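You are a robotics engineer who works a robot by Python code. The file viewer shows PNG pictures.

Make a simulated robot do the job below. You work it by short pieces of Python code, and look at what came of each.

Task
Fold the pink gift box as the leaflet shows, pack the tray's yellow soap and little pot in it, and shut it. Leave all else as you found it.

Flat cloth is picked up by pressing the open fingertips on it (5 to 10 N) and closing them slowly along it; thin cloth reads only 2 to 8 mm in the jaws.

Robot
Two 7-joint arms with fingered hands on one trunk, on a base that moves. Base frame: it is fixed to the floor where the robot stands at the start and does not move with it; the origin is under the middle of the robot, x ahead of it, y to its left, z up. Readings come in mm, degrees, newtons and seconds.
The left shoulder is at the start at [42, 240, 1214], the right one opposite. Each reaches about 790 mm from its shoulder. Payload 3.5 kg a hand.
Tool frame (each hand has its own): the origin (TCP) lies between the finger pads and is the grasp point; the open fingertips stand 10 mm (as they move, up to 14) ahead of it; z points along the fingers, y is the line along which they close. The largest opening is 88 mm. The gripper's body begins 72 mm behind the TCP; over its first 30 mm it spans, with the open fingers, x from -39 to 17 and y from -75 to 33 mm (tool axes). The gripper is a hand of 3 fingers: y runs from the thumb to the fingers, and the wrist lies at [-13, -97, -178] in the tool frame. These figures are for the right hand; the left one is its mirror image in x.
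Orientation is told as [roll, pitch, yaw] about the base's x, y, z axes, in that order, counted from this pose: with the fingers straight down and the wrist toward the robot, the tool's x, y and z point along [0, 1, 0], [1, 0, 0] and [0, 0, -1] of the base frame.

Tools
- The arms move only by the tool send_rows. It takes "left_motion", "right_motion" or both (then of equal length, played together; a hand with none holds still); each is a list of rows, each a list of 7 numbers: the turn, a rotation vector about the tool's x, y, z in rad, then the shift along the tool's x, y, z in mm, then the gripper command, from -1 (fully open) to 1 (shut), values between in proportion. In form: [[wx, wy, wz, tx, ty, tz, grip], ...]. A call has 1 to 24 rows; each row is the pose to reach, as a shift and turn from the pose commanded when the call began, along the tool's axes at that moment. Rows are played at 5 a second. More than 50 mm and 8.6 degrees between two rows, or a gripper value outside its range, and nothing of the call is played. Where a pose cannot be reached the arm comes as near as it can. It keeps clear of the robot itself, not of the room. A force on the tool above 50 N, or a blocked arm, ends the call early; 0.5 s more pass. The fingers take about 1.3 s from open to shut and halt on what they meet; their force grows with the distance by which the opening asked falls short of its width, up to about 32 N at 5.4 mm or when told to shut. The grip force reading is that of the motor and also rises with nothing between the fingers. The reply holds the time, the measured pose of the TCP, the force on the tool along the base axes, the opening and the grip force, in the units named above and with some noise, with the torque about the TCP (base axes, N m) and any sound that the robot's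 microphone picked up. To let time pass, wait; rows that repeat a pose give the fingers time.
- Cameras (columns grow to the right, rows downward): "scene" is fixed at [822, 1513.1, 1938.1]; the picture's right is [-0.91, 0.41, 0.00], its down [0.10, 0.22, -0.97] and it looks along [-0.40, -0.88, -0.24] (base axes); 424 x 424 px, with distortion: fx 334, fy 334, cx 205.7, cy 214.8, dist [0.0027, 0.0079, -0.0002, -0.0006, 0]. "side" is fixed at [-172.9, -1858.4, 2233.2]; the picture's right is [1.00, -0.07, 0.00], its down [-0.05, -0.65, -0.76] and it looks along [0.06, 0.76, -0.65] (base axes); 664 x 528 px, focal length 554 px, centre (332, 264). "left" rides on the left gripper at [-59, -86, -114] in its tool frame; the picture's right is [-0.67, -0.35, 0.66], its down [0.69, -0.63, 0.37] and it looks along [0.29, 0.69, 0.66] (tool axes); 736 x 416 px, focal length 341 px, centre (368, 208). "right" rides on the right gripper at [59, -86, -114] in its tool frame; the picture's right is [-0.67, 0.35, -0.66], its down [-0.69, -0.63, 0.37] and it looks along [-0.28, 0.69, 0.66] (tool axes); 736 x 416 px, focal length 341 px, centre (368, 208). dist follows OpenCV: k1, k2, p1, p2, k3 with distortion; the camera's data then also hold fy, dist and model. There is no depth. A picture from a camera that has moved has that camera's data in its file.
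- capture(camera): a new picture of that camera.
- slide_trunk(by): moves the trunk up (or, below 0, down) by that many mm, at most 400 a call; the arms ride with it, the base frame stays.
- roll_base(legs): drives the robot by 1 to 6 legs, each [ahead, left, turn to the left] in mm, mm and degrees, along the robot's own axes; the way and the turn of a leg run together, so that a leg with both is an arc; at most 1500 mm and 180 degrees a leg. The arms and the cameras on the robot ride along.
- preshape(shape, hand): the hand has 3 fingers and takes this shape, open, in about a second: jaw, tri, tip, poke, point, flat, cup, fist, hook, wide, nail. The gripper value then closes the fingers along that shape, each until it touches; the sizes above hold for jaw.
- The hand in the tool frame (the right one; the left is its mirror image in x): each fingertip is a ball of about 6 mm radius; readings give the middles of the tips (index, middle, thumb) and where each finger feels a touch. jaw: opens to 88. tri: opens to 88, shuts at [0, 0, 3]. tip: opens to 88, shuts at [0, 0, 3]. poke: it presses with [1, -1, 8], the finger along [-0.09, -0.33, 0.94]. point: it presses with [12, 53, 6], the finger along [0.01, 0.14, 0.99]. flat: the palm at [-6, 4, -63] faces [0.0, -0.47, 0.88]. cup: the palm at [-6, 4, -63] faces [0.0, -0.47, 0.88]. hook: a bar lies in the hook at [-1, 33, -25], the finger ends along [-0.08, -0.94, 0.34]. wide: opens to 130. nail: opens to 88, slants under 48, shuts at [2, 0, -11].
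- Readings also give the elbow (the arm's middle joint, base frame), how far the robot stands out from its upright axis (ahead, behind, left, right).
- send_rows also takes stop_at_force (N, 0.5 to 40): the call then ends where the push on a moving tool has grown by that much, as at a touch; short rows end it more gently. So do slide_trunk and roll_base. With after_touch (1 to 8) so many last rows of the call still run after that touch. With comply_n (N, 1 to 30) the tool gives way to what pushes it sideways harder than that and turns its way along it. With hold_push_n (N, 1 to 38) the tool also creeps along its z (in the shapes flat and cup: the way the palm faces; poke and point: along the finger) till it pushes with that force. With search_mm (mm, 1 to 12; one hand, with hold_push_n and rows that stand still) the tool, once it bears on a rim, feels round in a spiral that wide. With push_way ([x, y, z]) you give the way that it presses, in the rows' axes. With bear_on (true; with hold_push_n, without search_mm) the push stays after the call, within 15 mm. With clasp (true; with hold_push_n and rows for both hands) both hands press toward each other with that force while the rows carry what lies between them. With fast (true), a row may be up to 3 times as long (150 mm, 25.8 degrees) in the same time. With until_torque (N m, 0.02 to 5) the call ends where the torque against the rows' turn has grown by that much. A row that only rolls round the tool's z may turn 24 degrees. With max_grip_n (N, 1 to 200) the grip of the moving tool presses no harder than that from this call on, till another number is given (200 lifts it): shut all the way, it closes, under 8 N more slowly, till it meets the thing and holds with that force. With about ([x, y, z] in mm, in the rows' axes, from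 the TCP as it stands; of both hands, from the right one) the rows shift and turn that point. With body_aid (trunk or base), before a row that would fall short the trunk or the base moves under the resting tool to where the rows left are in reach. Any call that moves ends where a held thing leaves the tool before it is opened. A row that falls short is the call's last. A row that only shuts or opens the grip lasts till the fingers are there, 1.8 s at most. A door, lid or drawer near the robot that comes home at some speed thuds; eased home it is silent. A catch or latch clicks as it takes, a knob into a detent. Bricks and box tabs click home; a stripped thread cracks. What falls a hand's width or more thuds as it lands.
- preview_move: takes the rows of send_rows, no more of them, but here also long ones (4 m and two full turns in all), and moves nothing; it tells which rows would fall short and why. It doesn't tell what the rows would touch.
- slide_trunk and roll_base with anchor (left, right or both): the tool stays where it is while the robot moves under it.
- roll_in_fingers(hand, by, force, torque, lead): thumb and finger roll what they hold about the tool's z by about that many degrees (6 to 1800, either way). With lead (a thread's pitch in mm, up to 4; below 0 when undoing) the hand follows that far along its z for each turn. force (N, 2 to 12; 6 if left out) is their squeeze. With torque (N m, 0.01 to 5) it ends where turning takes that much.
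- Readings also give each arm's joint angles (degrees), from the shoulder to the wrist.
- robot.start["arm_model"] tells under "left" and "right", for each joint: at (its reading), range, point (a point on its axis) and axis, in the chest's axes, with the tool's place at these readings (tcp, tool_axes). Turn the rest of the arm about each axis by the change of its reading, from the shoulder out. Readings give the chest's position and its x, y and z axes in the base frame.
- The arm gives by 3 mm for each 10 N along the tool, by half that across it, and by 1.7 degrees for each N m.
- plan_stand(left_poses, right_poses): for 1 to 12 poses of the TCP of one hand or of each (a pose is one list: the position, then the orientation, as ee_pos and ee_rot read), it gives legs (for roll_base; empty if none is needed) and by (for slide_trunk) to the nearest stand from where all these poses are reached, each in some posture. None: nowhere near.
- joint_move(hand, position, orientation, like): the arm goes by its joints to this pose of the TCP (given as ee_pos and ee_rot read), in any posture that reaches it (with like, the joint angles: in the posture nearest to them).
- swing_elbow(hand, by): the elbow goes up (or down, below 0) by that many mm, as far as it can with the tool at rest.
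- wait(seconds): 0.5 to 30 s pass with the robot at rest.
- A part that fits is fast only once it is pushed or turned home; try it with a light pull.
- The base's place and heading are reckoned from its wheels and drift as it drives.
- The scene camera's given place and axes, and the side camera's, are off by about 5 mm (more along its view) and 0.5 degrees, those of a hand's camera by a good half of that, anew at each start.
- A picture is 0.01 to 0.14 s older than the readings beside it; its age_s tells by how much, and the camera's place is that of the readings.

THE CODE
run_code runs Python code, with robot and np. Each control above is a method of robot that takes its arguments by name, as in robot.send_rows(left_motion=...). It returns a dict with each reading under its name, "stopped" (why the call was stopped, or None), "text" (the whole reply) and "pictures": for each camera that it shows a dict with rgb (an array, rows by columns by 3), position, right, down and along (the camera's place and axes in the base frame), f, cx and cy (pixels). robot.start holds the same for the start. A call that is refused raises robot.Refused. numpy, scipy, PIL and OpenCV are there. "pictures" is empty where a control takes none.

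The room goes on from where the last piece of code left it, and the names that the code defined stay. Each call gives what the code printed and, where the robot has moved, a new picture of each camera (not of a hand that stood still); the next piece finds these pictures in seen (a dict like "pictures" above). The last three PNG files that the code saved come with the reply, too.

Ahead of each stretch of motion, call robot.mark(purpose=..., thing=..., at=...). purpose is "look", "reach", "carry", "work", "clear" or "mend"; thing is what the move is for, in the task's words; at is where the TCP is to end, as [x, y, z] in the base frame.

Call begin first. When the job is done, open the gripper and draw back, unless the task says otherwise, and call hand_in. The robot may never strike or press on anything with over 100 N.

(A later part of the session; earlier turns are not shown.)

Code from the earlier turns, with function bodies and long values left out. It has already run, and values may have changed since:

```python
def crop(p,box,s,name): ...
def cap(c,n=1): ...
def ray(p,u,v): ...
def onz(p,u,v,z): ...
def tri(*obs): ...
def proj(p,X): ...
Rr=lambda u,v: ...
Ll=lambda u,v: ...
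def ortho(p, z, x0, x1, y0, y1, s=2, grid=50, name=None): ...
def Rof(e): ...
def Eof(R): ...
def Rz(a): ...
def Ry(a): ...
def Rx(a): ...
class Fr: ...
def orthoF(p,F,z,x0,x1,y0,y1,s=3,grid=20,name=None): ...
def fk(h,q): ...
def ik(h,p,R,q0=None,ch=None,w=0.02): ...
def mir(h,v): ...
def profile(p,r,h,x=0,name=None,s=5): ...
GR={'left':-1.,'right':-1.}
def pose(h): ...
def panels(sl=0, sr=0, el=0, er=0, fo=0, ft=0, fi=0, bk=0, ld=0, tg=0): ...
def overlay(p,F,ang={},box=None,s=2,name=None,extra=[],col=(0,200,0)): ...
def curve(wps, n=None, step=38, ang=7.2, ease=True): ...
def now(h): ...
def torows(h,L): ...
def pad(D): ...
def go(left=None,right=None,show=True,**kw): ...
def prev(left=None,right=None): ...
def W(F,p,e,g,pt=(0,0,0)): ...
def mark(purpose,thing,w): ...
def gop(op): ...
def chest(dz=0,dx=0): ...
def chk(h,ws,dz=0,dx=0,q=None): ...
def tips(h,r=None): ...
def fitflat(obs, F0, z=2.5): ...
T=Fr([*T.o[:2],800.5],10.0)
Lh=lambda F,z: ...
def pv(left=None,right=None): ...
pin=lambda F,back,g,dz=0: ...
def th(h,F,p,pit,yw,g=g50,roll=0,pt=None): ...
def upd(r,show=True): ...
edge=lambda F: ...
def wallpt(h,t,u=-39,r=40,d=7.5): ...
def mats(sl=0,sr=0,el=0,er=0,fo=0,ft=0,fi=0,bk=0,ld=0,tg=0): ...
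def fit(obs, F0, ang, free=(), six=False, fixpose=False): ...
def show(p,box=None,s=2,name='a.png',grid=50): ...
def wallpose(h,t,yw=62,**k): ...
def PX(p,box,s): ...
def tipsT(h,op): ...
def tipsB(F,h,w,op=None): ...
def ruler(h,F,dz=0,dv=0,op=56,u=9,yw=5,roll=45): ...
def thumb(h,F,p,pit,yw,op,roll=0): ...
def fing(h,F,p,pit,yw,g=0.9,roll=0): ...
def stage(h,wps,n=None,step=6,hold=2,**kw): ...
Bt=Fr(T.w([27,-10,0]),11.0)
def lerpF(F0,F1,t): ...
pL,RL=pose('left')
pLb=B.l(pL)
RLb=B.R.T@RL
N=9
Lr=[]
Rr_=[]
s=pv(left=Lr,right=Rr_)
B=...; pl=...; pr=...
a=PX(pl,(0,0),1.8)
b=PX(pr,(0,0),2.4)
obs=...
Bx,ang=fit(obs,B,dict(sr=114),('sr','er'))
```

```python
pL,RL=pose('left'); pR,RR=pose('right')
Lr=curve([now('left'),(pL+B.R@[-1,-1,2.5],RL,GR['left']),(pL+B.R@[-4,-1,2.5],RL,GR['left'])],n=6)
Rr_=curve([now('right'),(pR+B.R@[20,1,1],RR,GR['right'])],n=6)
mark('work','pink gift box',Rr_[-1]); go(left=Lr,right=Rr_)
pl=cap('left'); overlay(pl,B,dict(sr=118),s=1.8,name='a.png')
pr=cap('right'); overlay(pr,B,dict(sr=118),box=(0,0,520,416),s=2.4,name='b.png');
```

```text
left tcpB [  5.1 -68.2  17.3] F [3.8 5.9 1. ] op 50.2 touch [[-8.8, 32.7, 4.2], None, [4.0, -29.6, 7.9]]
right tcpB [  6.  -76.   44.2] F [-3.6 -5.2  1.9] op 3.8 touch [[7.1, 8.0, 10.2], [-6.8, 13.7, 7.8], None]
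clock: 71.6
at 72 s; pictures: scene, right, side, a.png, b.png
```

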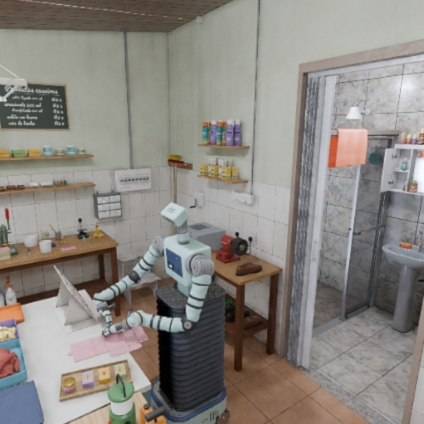

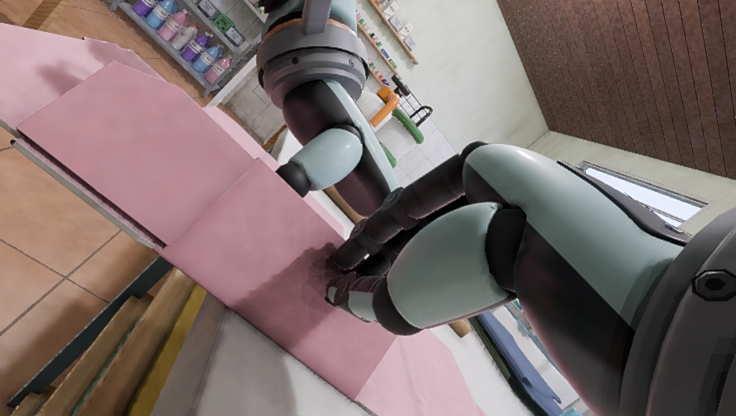

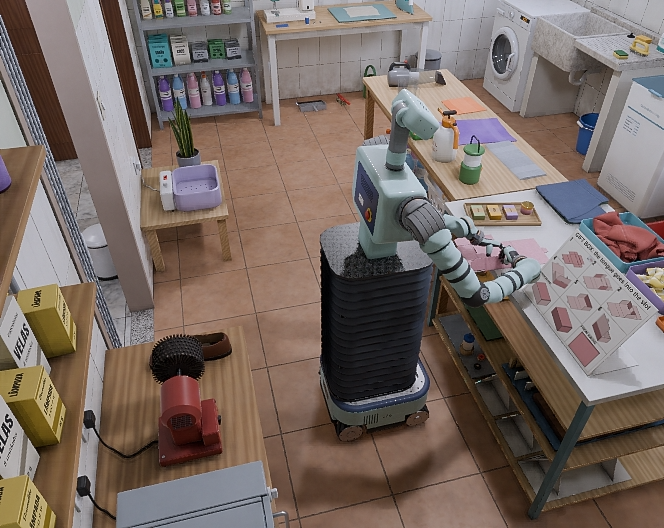

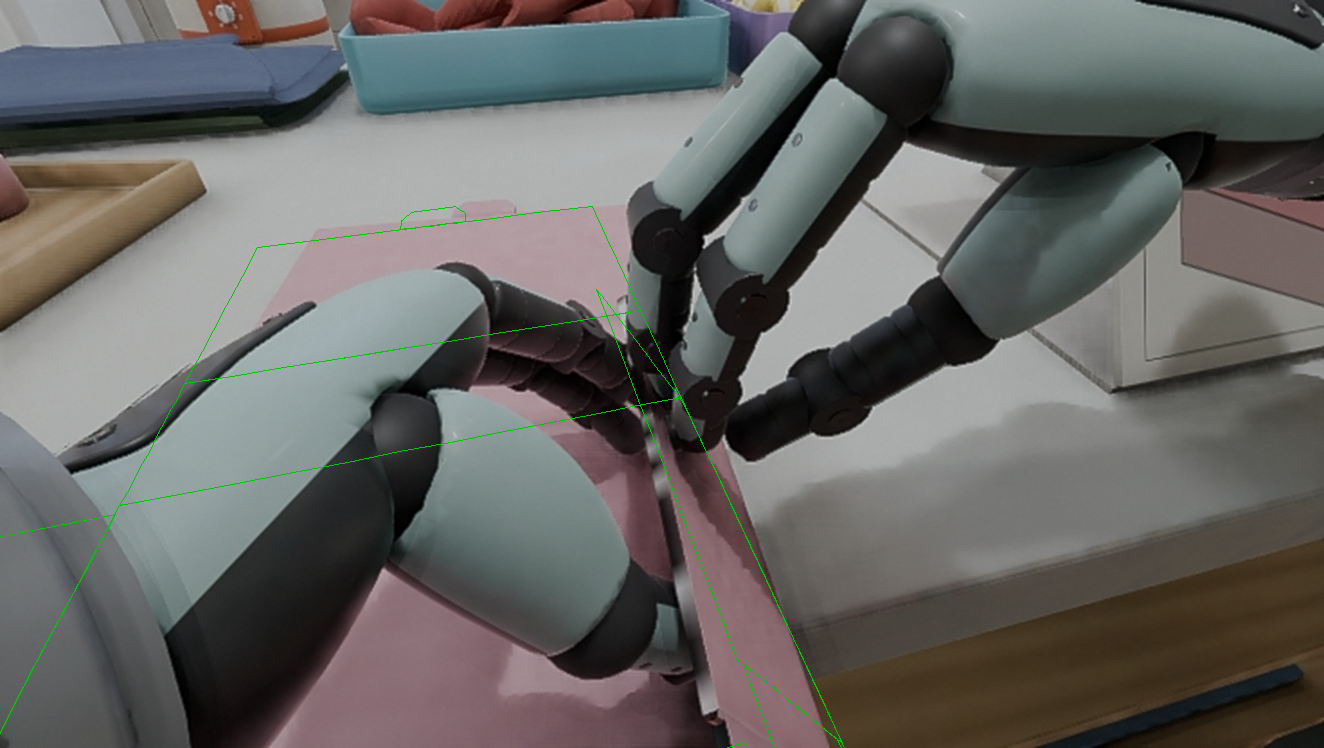

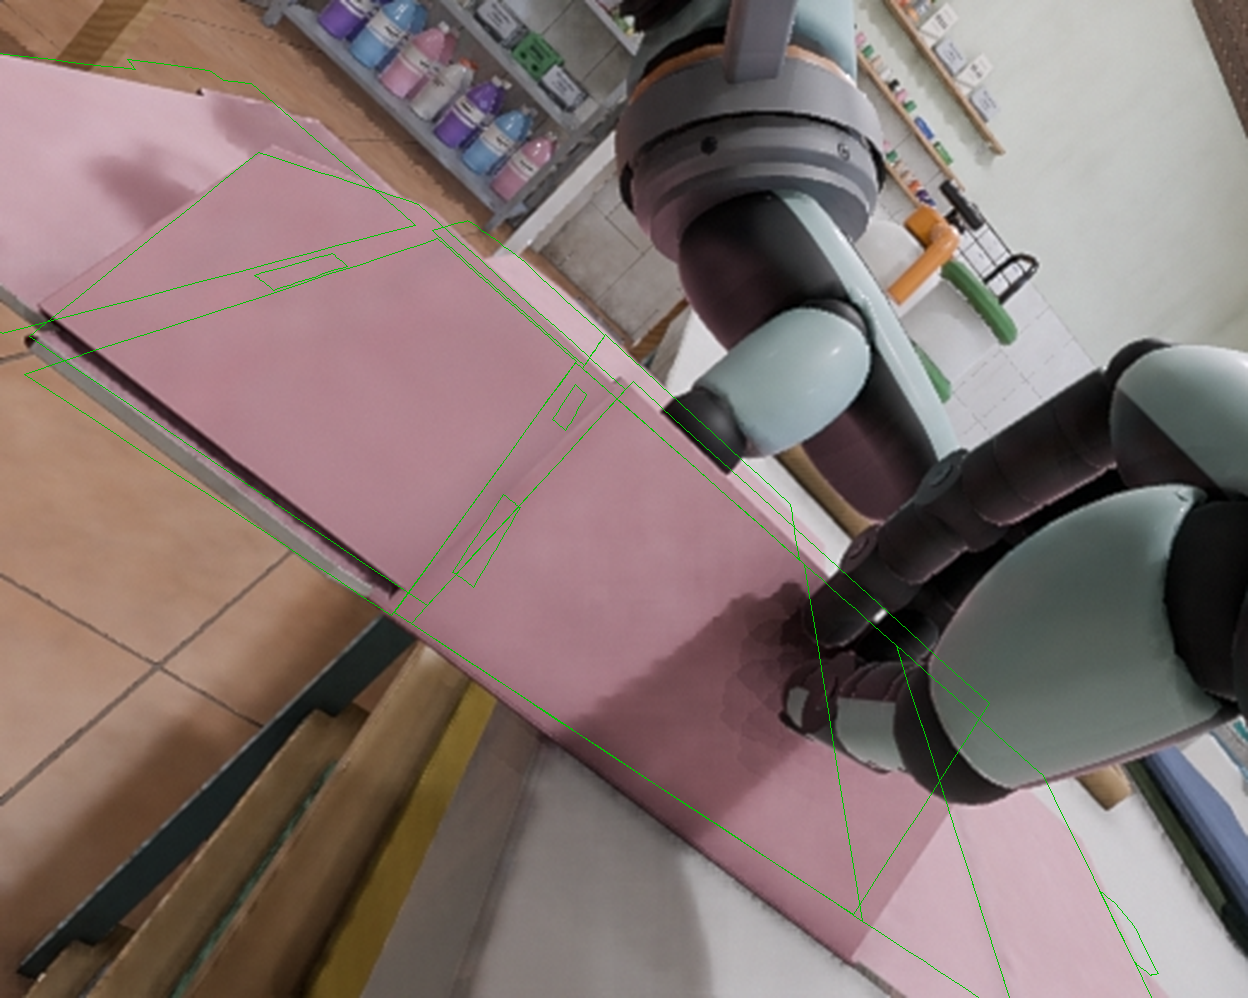

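```python
F0=Fr(T.w([30,-14,0]),5.0); F1=Fr(T.w([26,-12,0]),11.0)
pL,RL=pose('left'); pR,RR=pose('right')
Lr=[];Rr_=[]
for t in (0.15,0.45,0.8,1.0):
    F=lerpF(F0,F1,t)
    Lr.append((F.w(F0.l(pL)),F.R@F0.R.T@RL,GR['left']))
    Rr_.append((F.w(F0.l(pR)+[-3*t,-4*t,0]),RR,GR['right']))
B=F1
Rr_+=curve([Rr_[-1],fing('right',B,(0,-88,47),-35,76),fing('right',B,(-8,-112,52),-30,70)],step=12)
s=pv(left=Lr,right=Rr_); print(s)
if 'short' not in s:
    mark('work','right side wall of the gift box',Rr_[-1]); go(left=Lr,right=Rr_)
    pl=cap('left'); overlay(pl,B,dict(sr=88),s=1.8,name='a.png')
    pr=cap('right'); overlay(pr,B,dict(sr=88),box=(0,0,520,416),s=2.4,name='b.png');
```

```text
9 rows: every row is in reach
left tcpB [  9.3 -62.2  16. ] F [2.4 3.4 0.4] op 55.3 touch [None, [12.1, 34.1, 9.7], [1.1, -35.7, 6.6]]
right tcpB [  7.4 -77.6  45. ] F [-0.9 -3.1  0.8] op 5.7 touch [[8.9, 10.3, 9.6], None, None]
clock: 73.1 ; stopped in row 6 (left hand): the held thing left the tool; the commanded pose is now the measured one
at 73 s; pictures: scene, left, side, a.png, b.png
```

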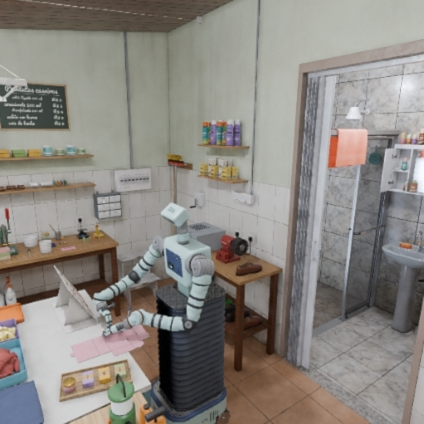

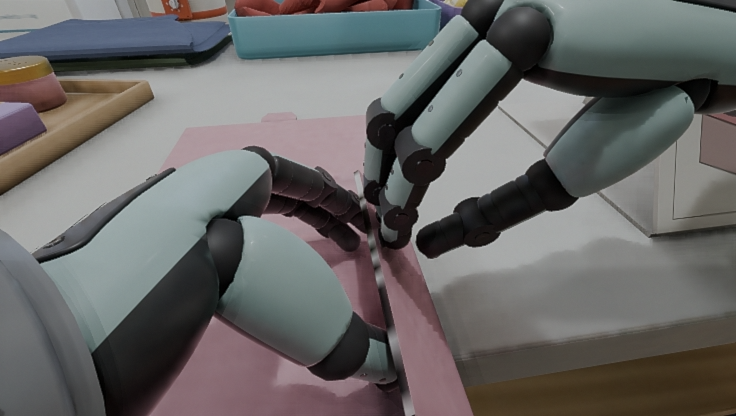

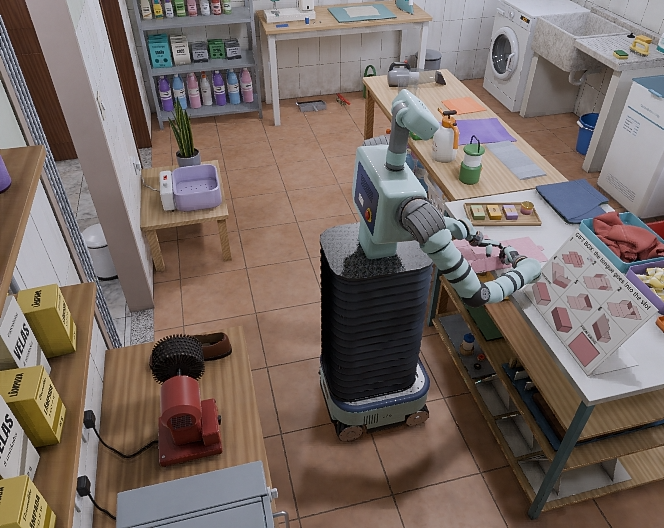

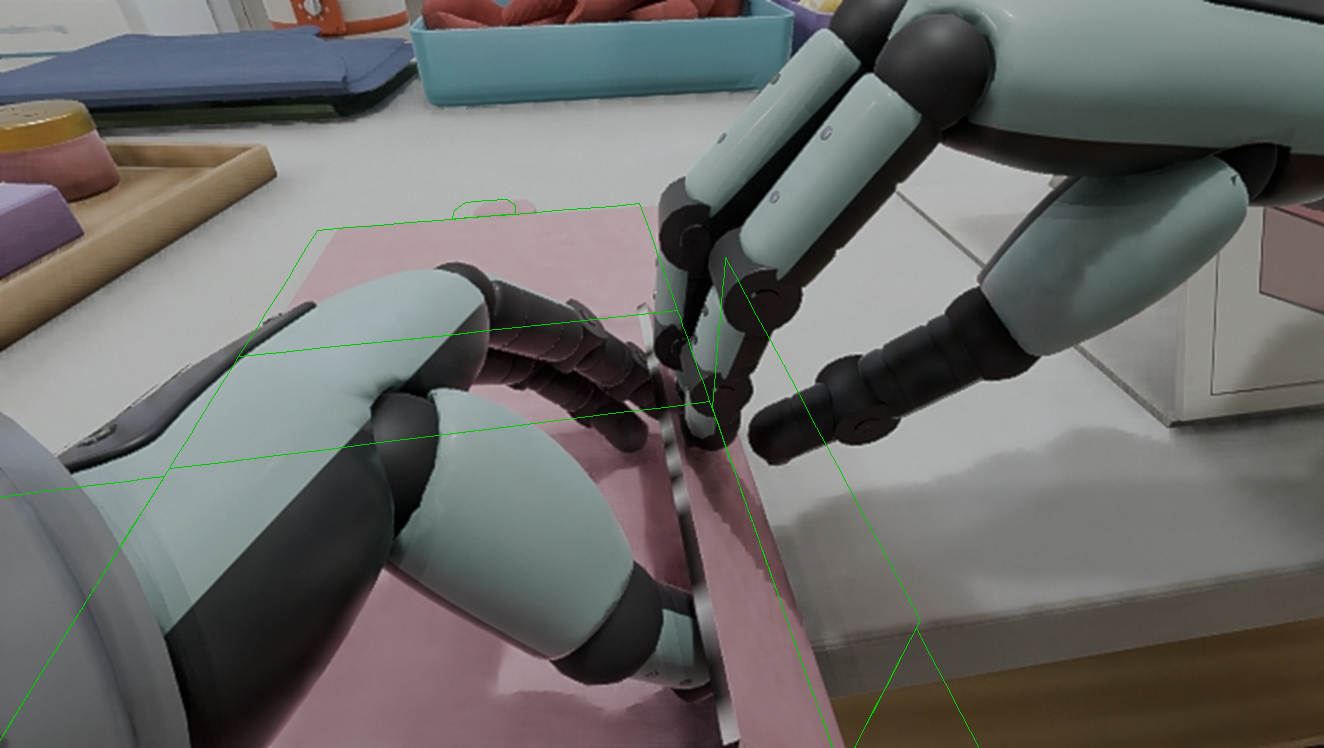

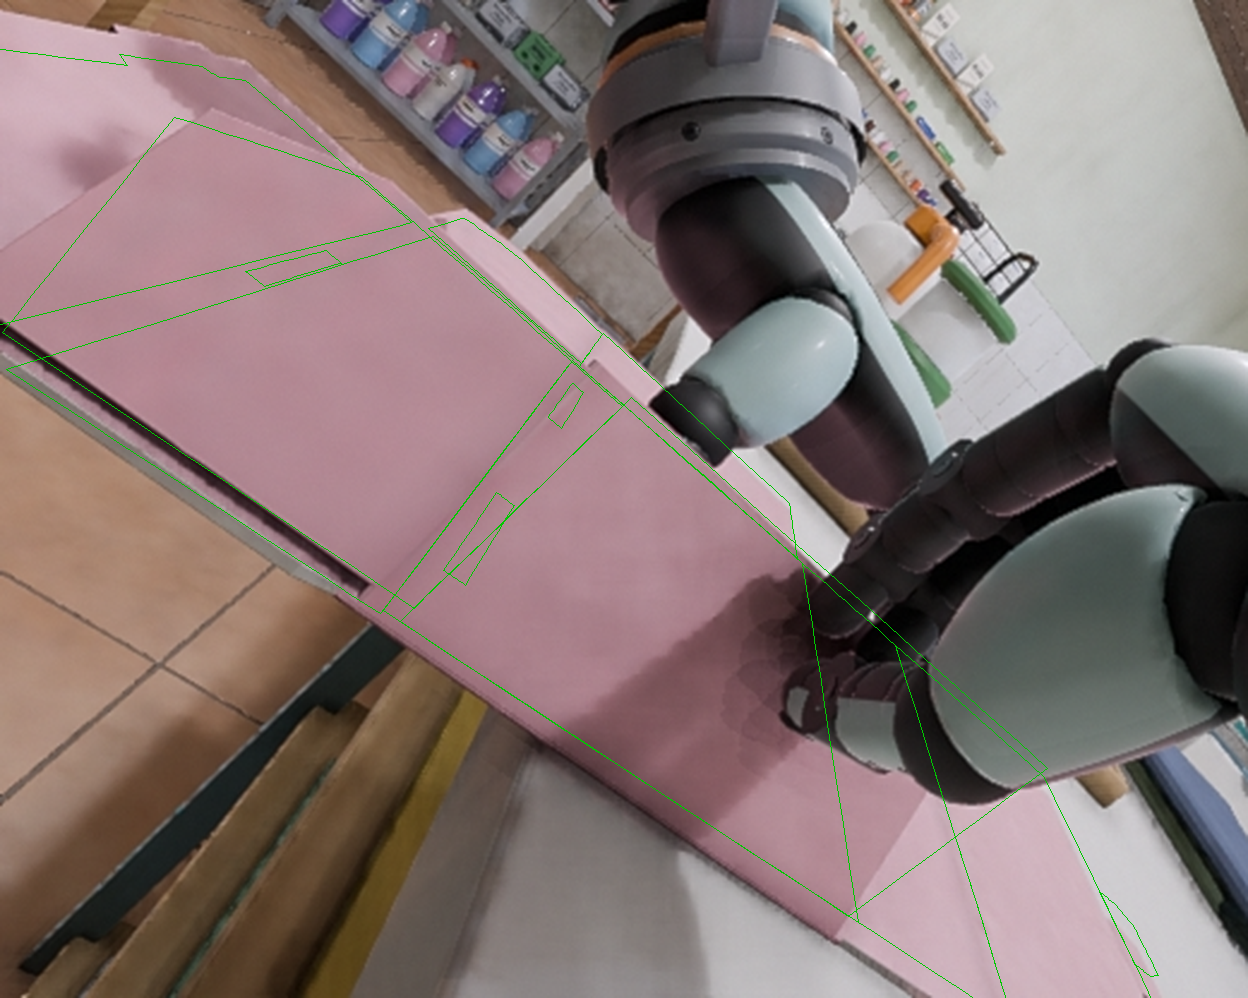

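```python
Rr_=curve([now('right'),fing('right',B,(2,-88,47),-35,76),fing('right',B,(-8,-114,52),-30,70)],step=12)
mark('clear','right side wall of the gift box',Rr_[-1]); go(right=Rr_)
pl=cap('left'); overlay(pl,B,dict(sr=88),s=1.8,name='a.png')
pr=cap('right'); overlay(pr,B,dict(sr=88),box=(0,0,520,416),s=2.4,name='b.png');
```

```text
left tcpB [  9.  -61.7  15.4] F [ 0.3 -0.4  1. ] op 57.0 touch [None, [12.6, 33.0, 9.9], None]
right tcpB [ -12.6 -117.6   48.8] F [ 0.5 -0.7  0.1] op 6.3 touch [[8.5, 12.4, 6.0], None, None]
clock: 75.5
at 75 s; pictures: scene, right, side, a.png, b.png
```

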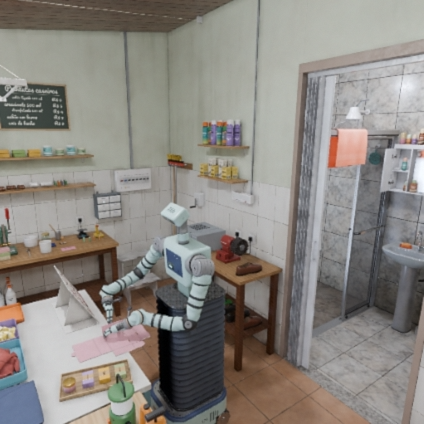

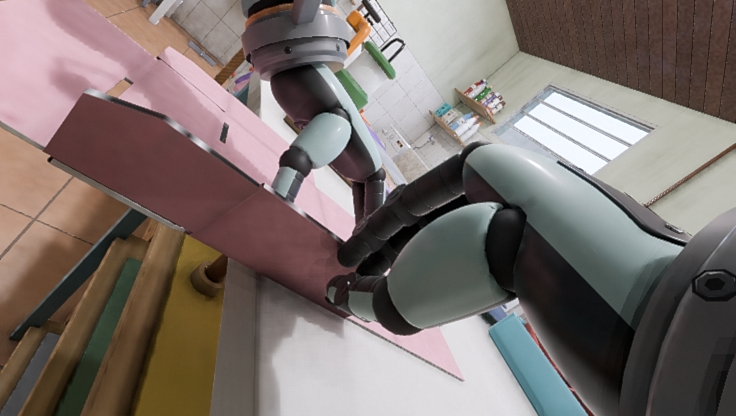

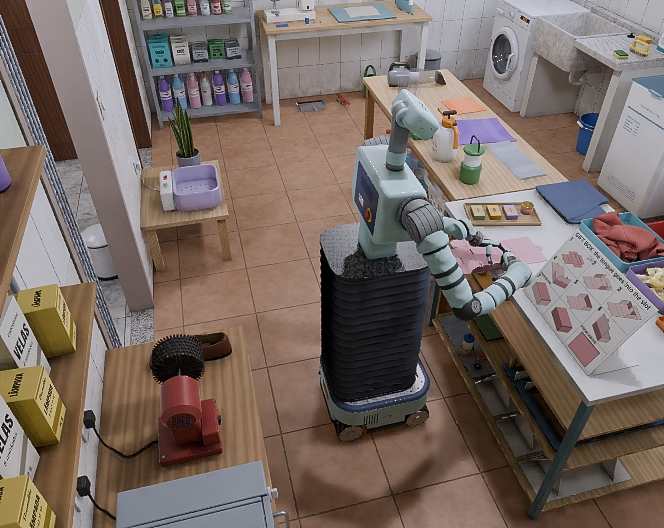

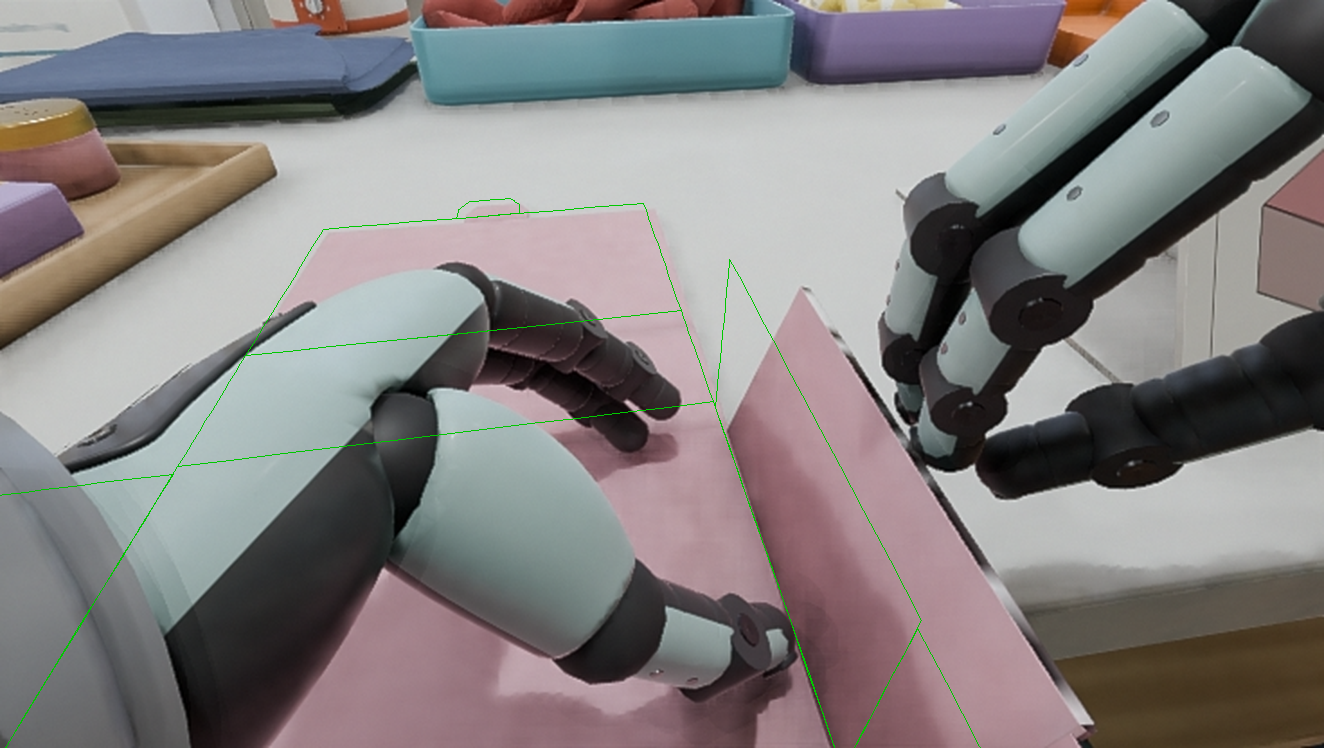

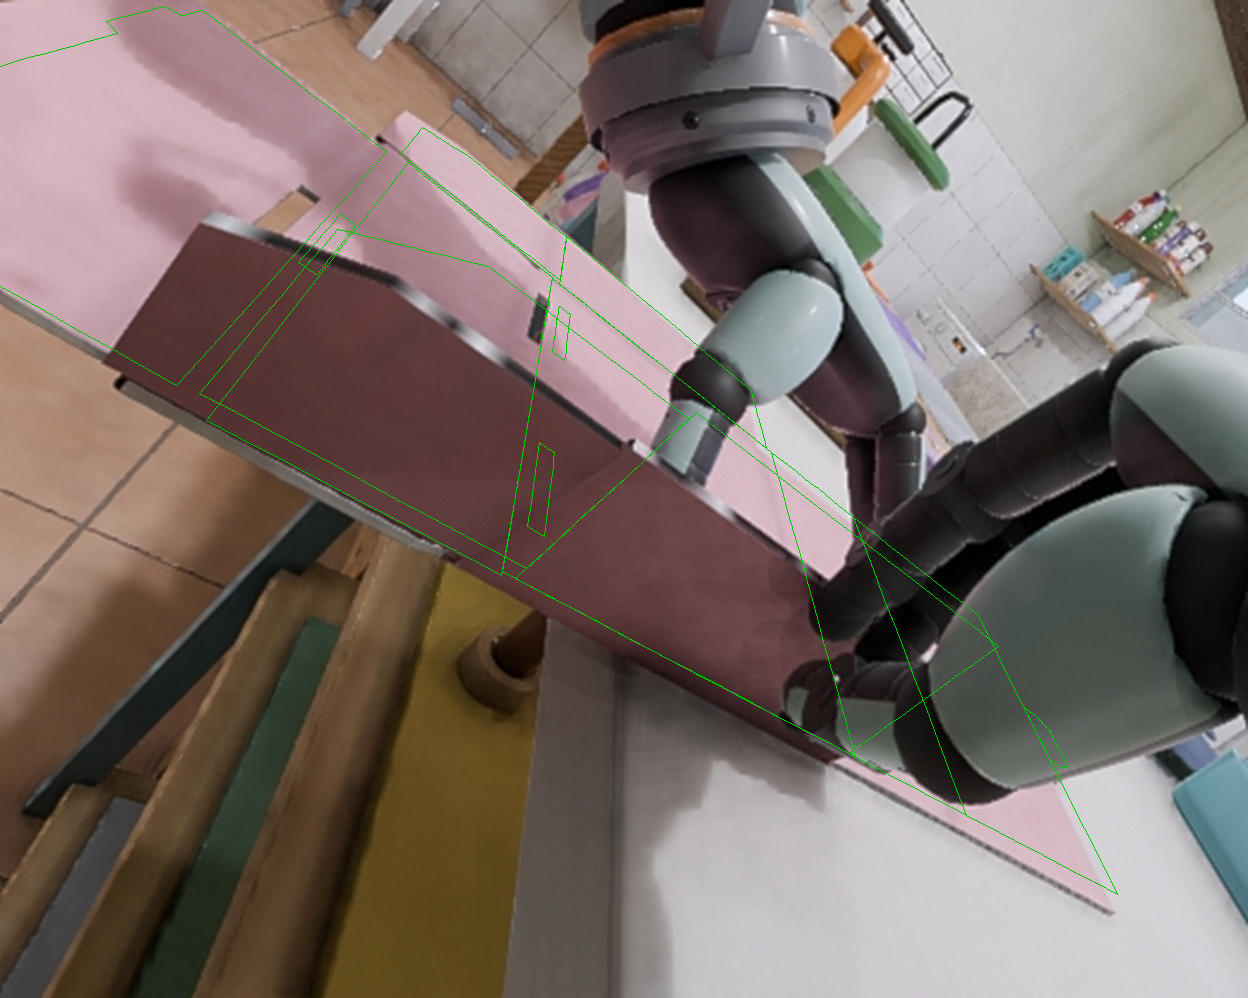

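```python
a=PX(pl,(0,0),1.8); b=PX(pr,(0,0),2.4)
obs=[a(804,288,'sr',(53.5,-135)),a(1086,727,'sr',(-53,-135)),a(728,430,'sr',(53.5,-83,2)),a(328,237,'ld',(220,81.5,2)),a(652,210,'ld',(220,-81.5,2)),
  b(209,220,'er',(-113,-123)),b(398,286,'er',(-95,-133)),b(631,446,'sr',(-53,-135)),b(103,361,'er',(-113,-85,0)),b(1112,910,'ld',(220,-81.5)),b(120,384,'fo',(-110,-82.5)),b(309,192,'ft',(-112.5,17.5,2)),b(543,297,'base',(-50,63,2)),b(405,112,'el',(-113,123,2))]
Bx,ang=fit(obs,B,dict(sr=66),('sr','er'))
B=Bx
overlay(pl,B,ang,s=1.8,name='a.png',extra=edge(B)); overlay(pr,B,ang,box=(0,0,520,416),s=2.4,name='b.png',extra=edge(B));
```

```text
T [ 16.2 -13.8   0. ] yaw 10.0 roll,pitch [ 0. -0.] {'sr': 69.6, 'er': -1.3} res [2.1 4.3 1.6 1.7 2.4 0.7 3.1 1.8 0.5 3.6 1.4 1.1 1.7 1.5]
at 75 s; pictures: a.png, b.png
```

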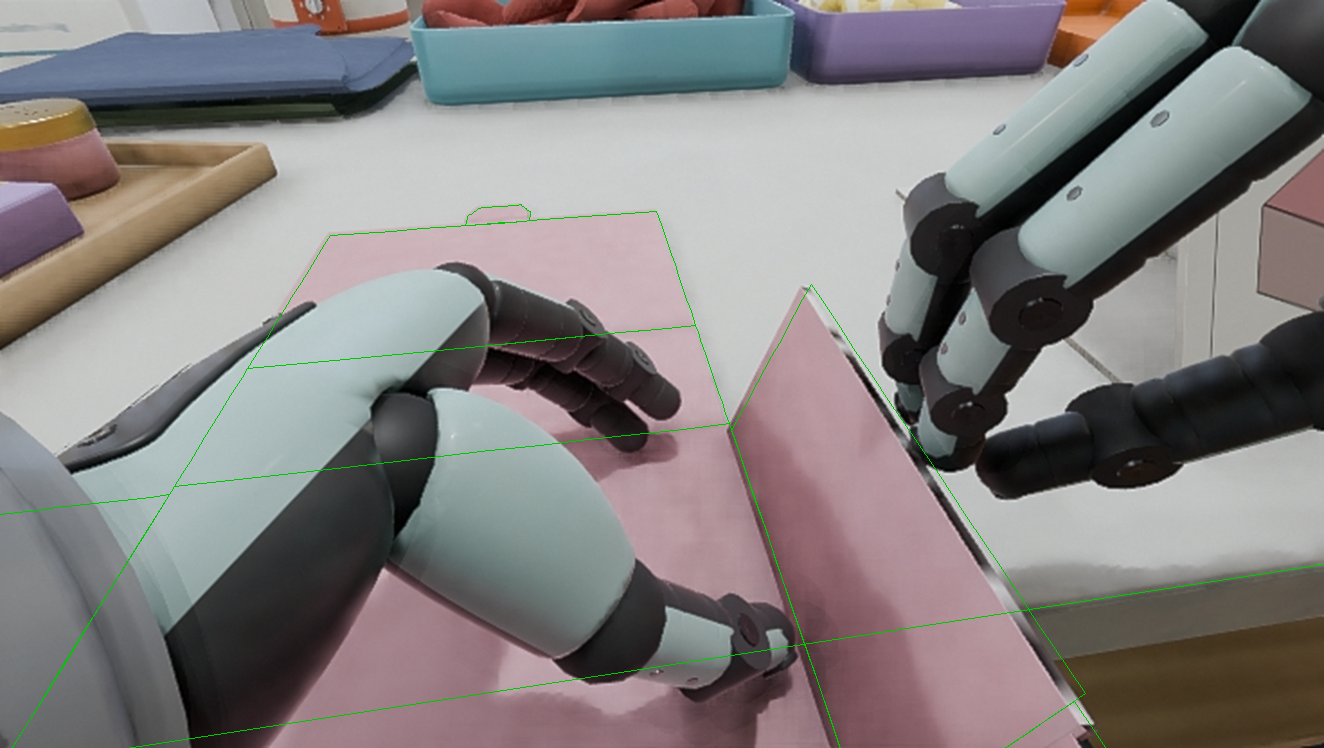

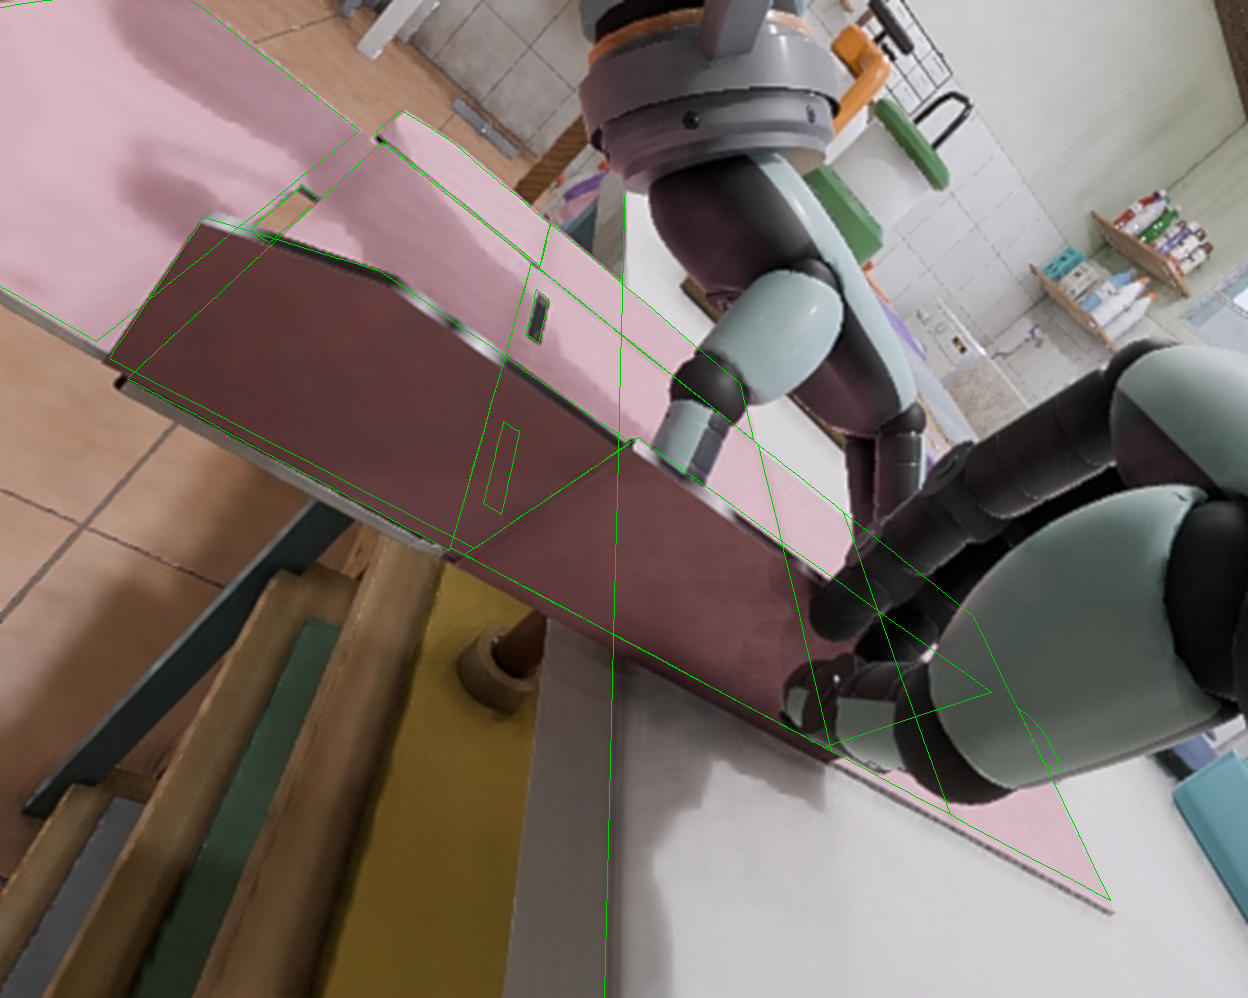

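```python
def fop(h,F,p,pit,yw,op,roll=0): return th(h,F,p,pit,yw,gop(op),roll,pt=(-2,(op+12.3)/2,3))
Lr=curve([now('left'),W(B,(14,-35,48),(-32,-10,-8),gop(50)),fop('left',B,(-30,115,72),-42,46,34),fop('left',B,(-42,160,22),-70,65,30),fop('left',B,(-40,146,-15),-78,68,30),fop('left',B,(-38,126,-19),-78,68,30)],step=34)
Rh=lambda z,v=67:W(B,(4,v,z),(20,0,5),1)
Rr_=curve([now('right'),fing('right',B,(0,-116,80),-20,56),W(B,(2,-10,72),(12,-4,22),1),Rh(34,62),Rh(20,65.5)],n=len(Lr)-2)
Rr_=[now('right')]*2+Rr_
s=pv(left=Lr,right=Rr_); print(s)
print(min(np.linalg.norm(a[0]-b[0]) for a,b in zip(Lr,Rr_)))
if 'short' not in s:
    mark('reach','left side wall of the gift box',Lr[-1]); go(left=Lr,right=Rr_); print(B.l(tips('left')),B.l(tips('right')))
    pl=cap('left'); overlay(pl,B,dict(sr=68),s=1.8,name='a.png')
    pr=cap('right'); overlay(pr,B,dict(sr=68),s=1.8,name='b.png');
```

```text
18 rows: left hand would fall short: row 17, 18 (row 17: the arm is stretched; short by 8.0 mm and 1.0 degrees; the last pose is in reach with the trunk moved by -50.0 mm; with bo
66.94807420735087
at 75 s; pictures: scene, side
```

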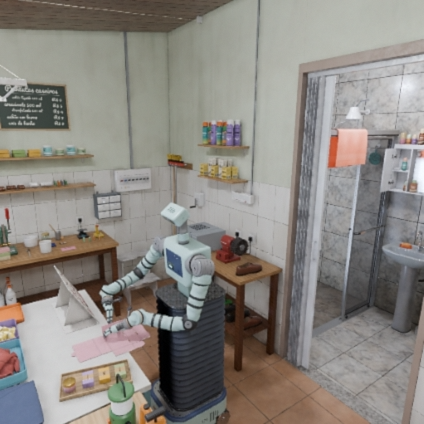

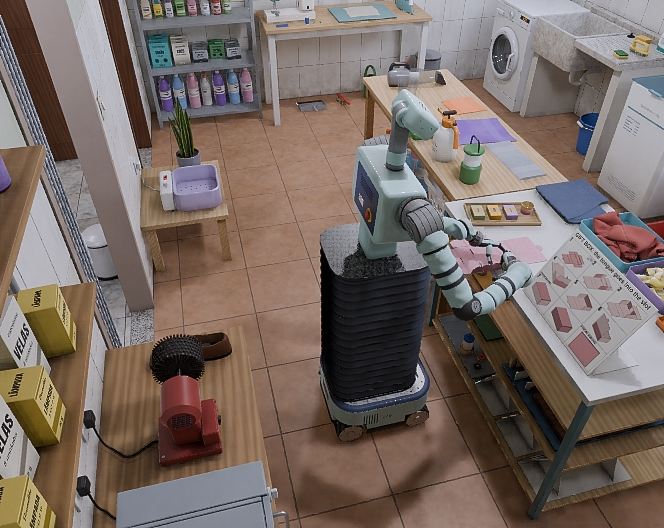

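```python
Lr=curve([now('left'),W(B,(14,-35,48),(-32,-10,-8),gop(50)),fop('left',B,(-30,115,72),-40,44,36),fop('left',B,(-42,160,24),-63,58,34),fop('left',B,(-40,148,-13),-70,60,34),fop('left',B,(-38,129,-18),-70,60,34)],step=34)
Rr_=[now('right')]*2+curve([now('right'),fing('right',B,(0,-116,80),-20,56),W(B,(2,-10,72),(12,-4,22),1),Rh(34,62),Rh(20,65.5)],n=len(Lr)-2)
s=pv(left=Lr,right=Rr_); print(s)
if 'short' not in s:
    mark('reach','left side wall of the gift box',Lr[-1]); go(left=Lr,right=Rr_); print(B.l(tips('left')),B.l(tips('right')))
    pl=cap('left'); overlay(pl,B,dict(sr=68),s=1.8,name='a.png')
    pr=cap('right'); overlay(pr,B,dict(sr=68),s=1.8,name='b.png');
```

```text
17 rows: every row is in reach
left tcpB [-45.2 136.6 -38.5] F [-0.5  0.4 -0.1] op 35.5 touch None
right tcpB [ 2.  66.2 21.9] F [-0.6  0.3  0.1] op 0.0 touch None
clock: 79.9
[[-43.8 124.9 -16.9]
 [-32.  132.3 -17.8]
 [-48.7 142.1 -61.7]] [[-0.2 71.2 21.4]
 [ 3.3 57.8 16.5]
 [ 4.6 65.3 21.5]]
at 80 s; pictures: scene, right, left, side, a.png, b.png
```

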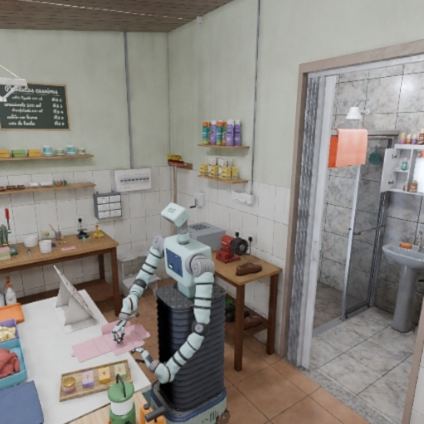

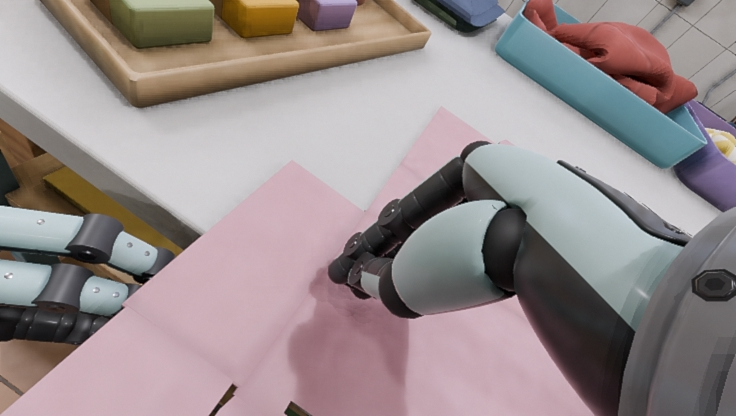

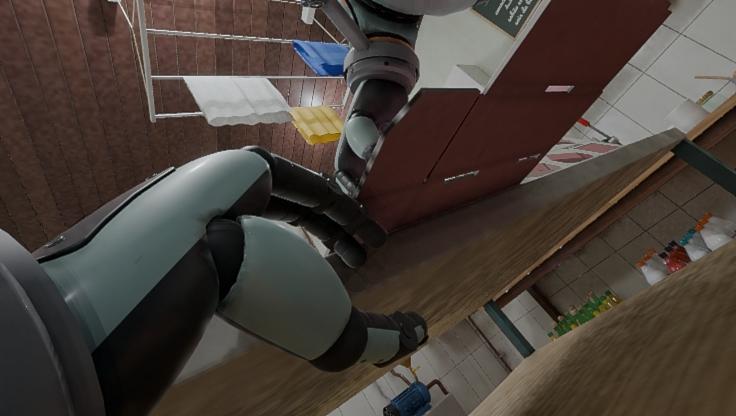

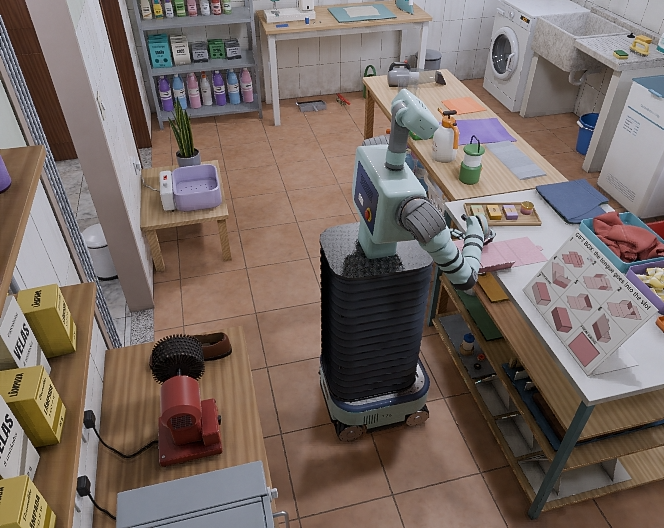

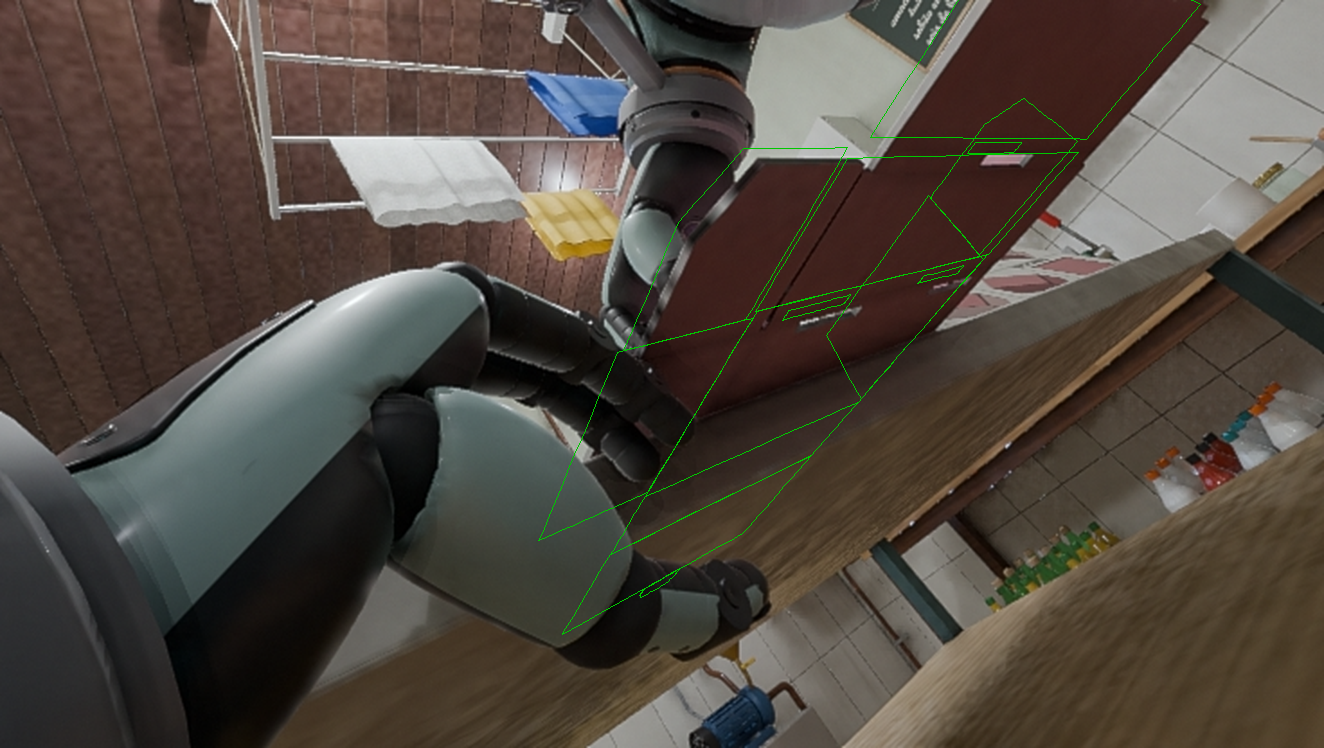

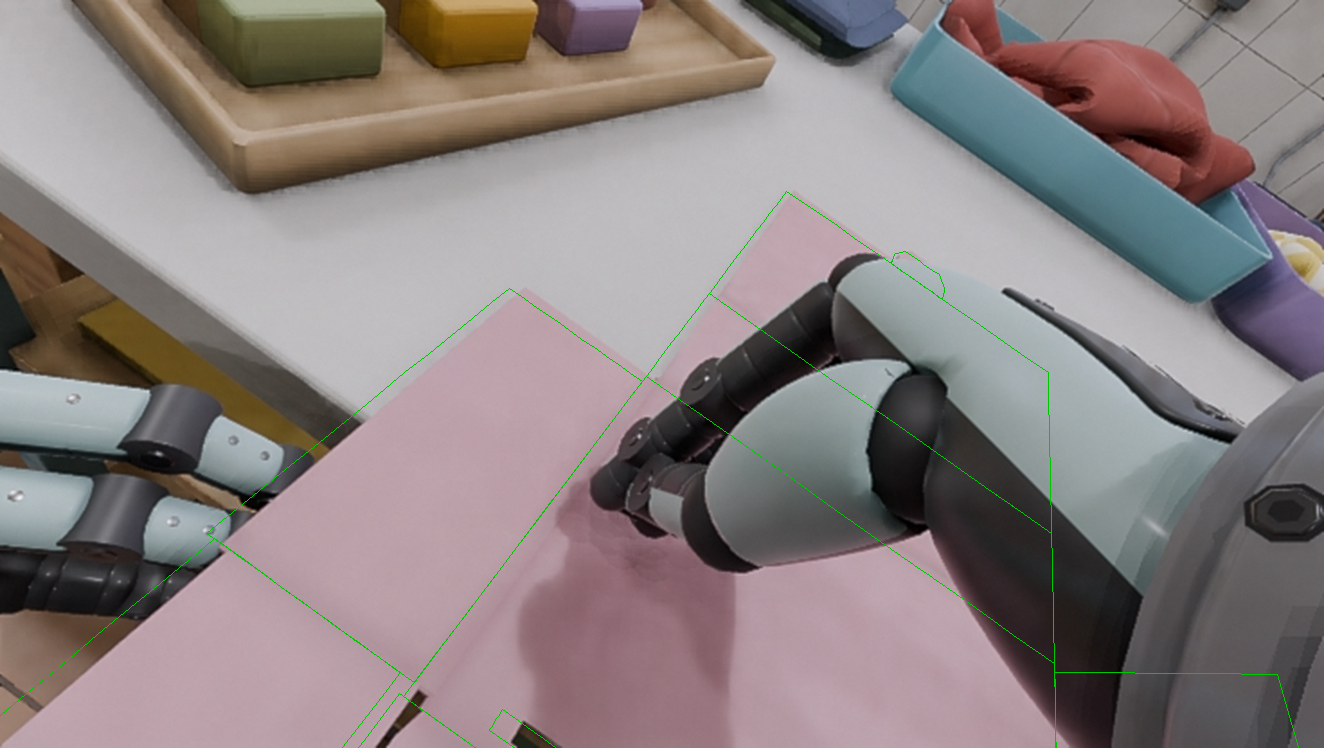

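```python
a=PX(pl,(0,0),1.8); b=PX(pr,(0,0),1.8)
obs=[b(526,288,'sl',(53.5,135,2)),b(660,378,'base',(53.5,81.5,2)),b(794,190,'ld',(220,81.5,2)),b(224,549,'sl',(-53,135,2)),b(422,696,'base',(-53,83.5,2)),b(518,732,'base',(-50,63,2)),
 a(757,160,'el',(-113,123,0)),a(862,160,'el',(-113,85,0)),a(765,328,'base',(-53,83.5,0)),a(1003,161,'ft',(-112.5,0,0)),a(1206,17,'fi',(-170,-60,0))][:10]
Bx,ang=fit(obs,B,dict(sr=68)); print(B.l(Bx.o)); B=Bx
Rh=lambda z,v=66:W(B,(4,v,z),(20,0,5),0.88)
mark('work','left side wall of the gift box',fop('left',B,wallpt('left',88,u=-18,r=42,d=8.5),-52,78,34))
go(right=curve([now('right'),Rh(17.5,66)],n=2)); go(right=[now('right')]*4,hold_push_n=8,bear_on=True); print(B.l(tips('right')))
wps=[now('left'),fop('left',B,(-38,126,-14),-70,60,34)]+[fop('left',B,wallpt('left',t,u=u,r=42,d=9),pit,yw,34) for t,u,pit,yw in ((8,-38,-70,60),(25,-38,-68,62),(42,-37,-64,65),(58,-33,-60,70))]
Lr=curve(wps,step=9,ang=4); s=pv(left=Lr); print(s)
if 'short' not in s:
    go(left=Lr,stop_at_force=6); print(B.l(tips('left')))
    pr=cap('right'); overlay(pr,B,dict(sr=68,sl=58),s=1.8,name='b.png');
```

```text
T [ 18.5 -18.5   0. ] yaw 10.6 roll,pitch [0. 0.] {'sr': 68.0} res [1.4 2.2 1.  1.9 3.2 1.3 1.6 1.3 2.7 2. ]
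[ 2.3 -4.7  0. ]
left tcpB [-46.  141.5 -38.5] F [ 0.5 -0.4  0.7] op 35.5 touch None
right tcpB [ 4.5 65.4 16.7] F [-1.1 -0.3  0.8] op 6.2 touch None
clock: 80.8
left tcpB [-46.2 141.5 -38.4] F [-0.3  1.4 -0.4] op 35.2 touch [None, [6.9, 39.5, -3.1], None]
right tcpB [ 6.  66.3 14.8] F [ 2.1 -4.   9. ] op 5.4 touch [None, [-11.3, 5.2, 9.0], None]
clock: 82.1
[[15.  72.7 13.9]
 [13.4 58.9  9. ]
 [-3.2 65.8 11.5]]
8 rows: every row is in reach
left tcpB [-39.9 124.   14.7] F [-0.6  2.8 -1. ] op 35.2 touch [[-8.0, 33.7, -3.6], [7.9, 35.8, -0.3], None]
right tcpB [ 5.8 67.  16.6] F [-1.4 -1.6  8.1] op 6.0 touch [None, [-12.7, 7.2, 9.0], None]
clock: 85.0
[[-40.8 109.8  32.5]
 [-27.  112.4  34. ]
 [-43.6 133.8  -7. ]]
at 85 s; pictures: scene, right, left, side, b.png
```

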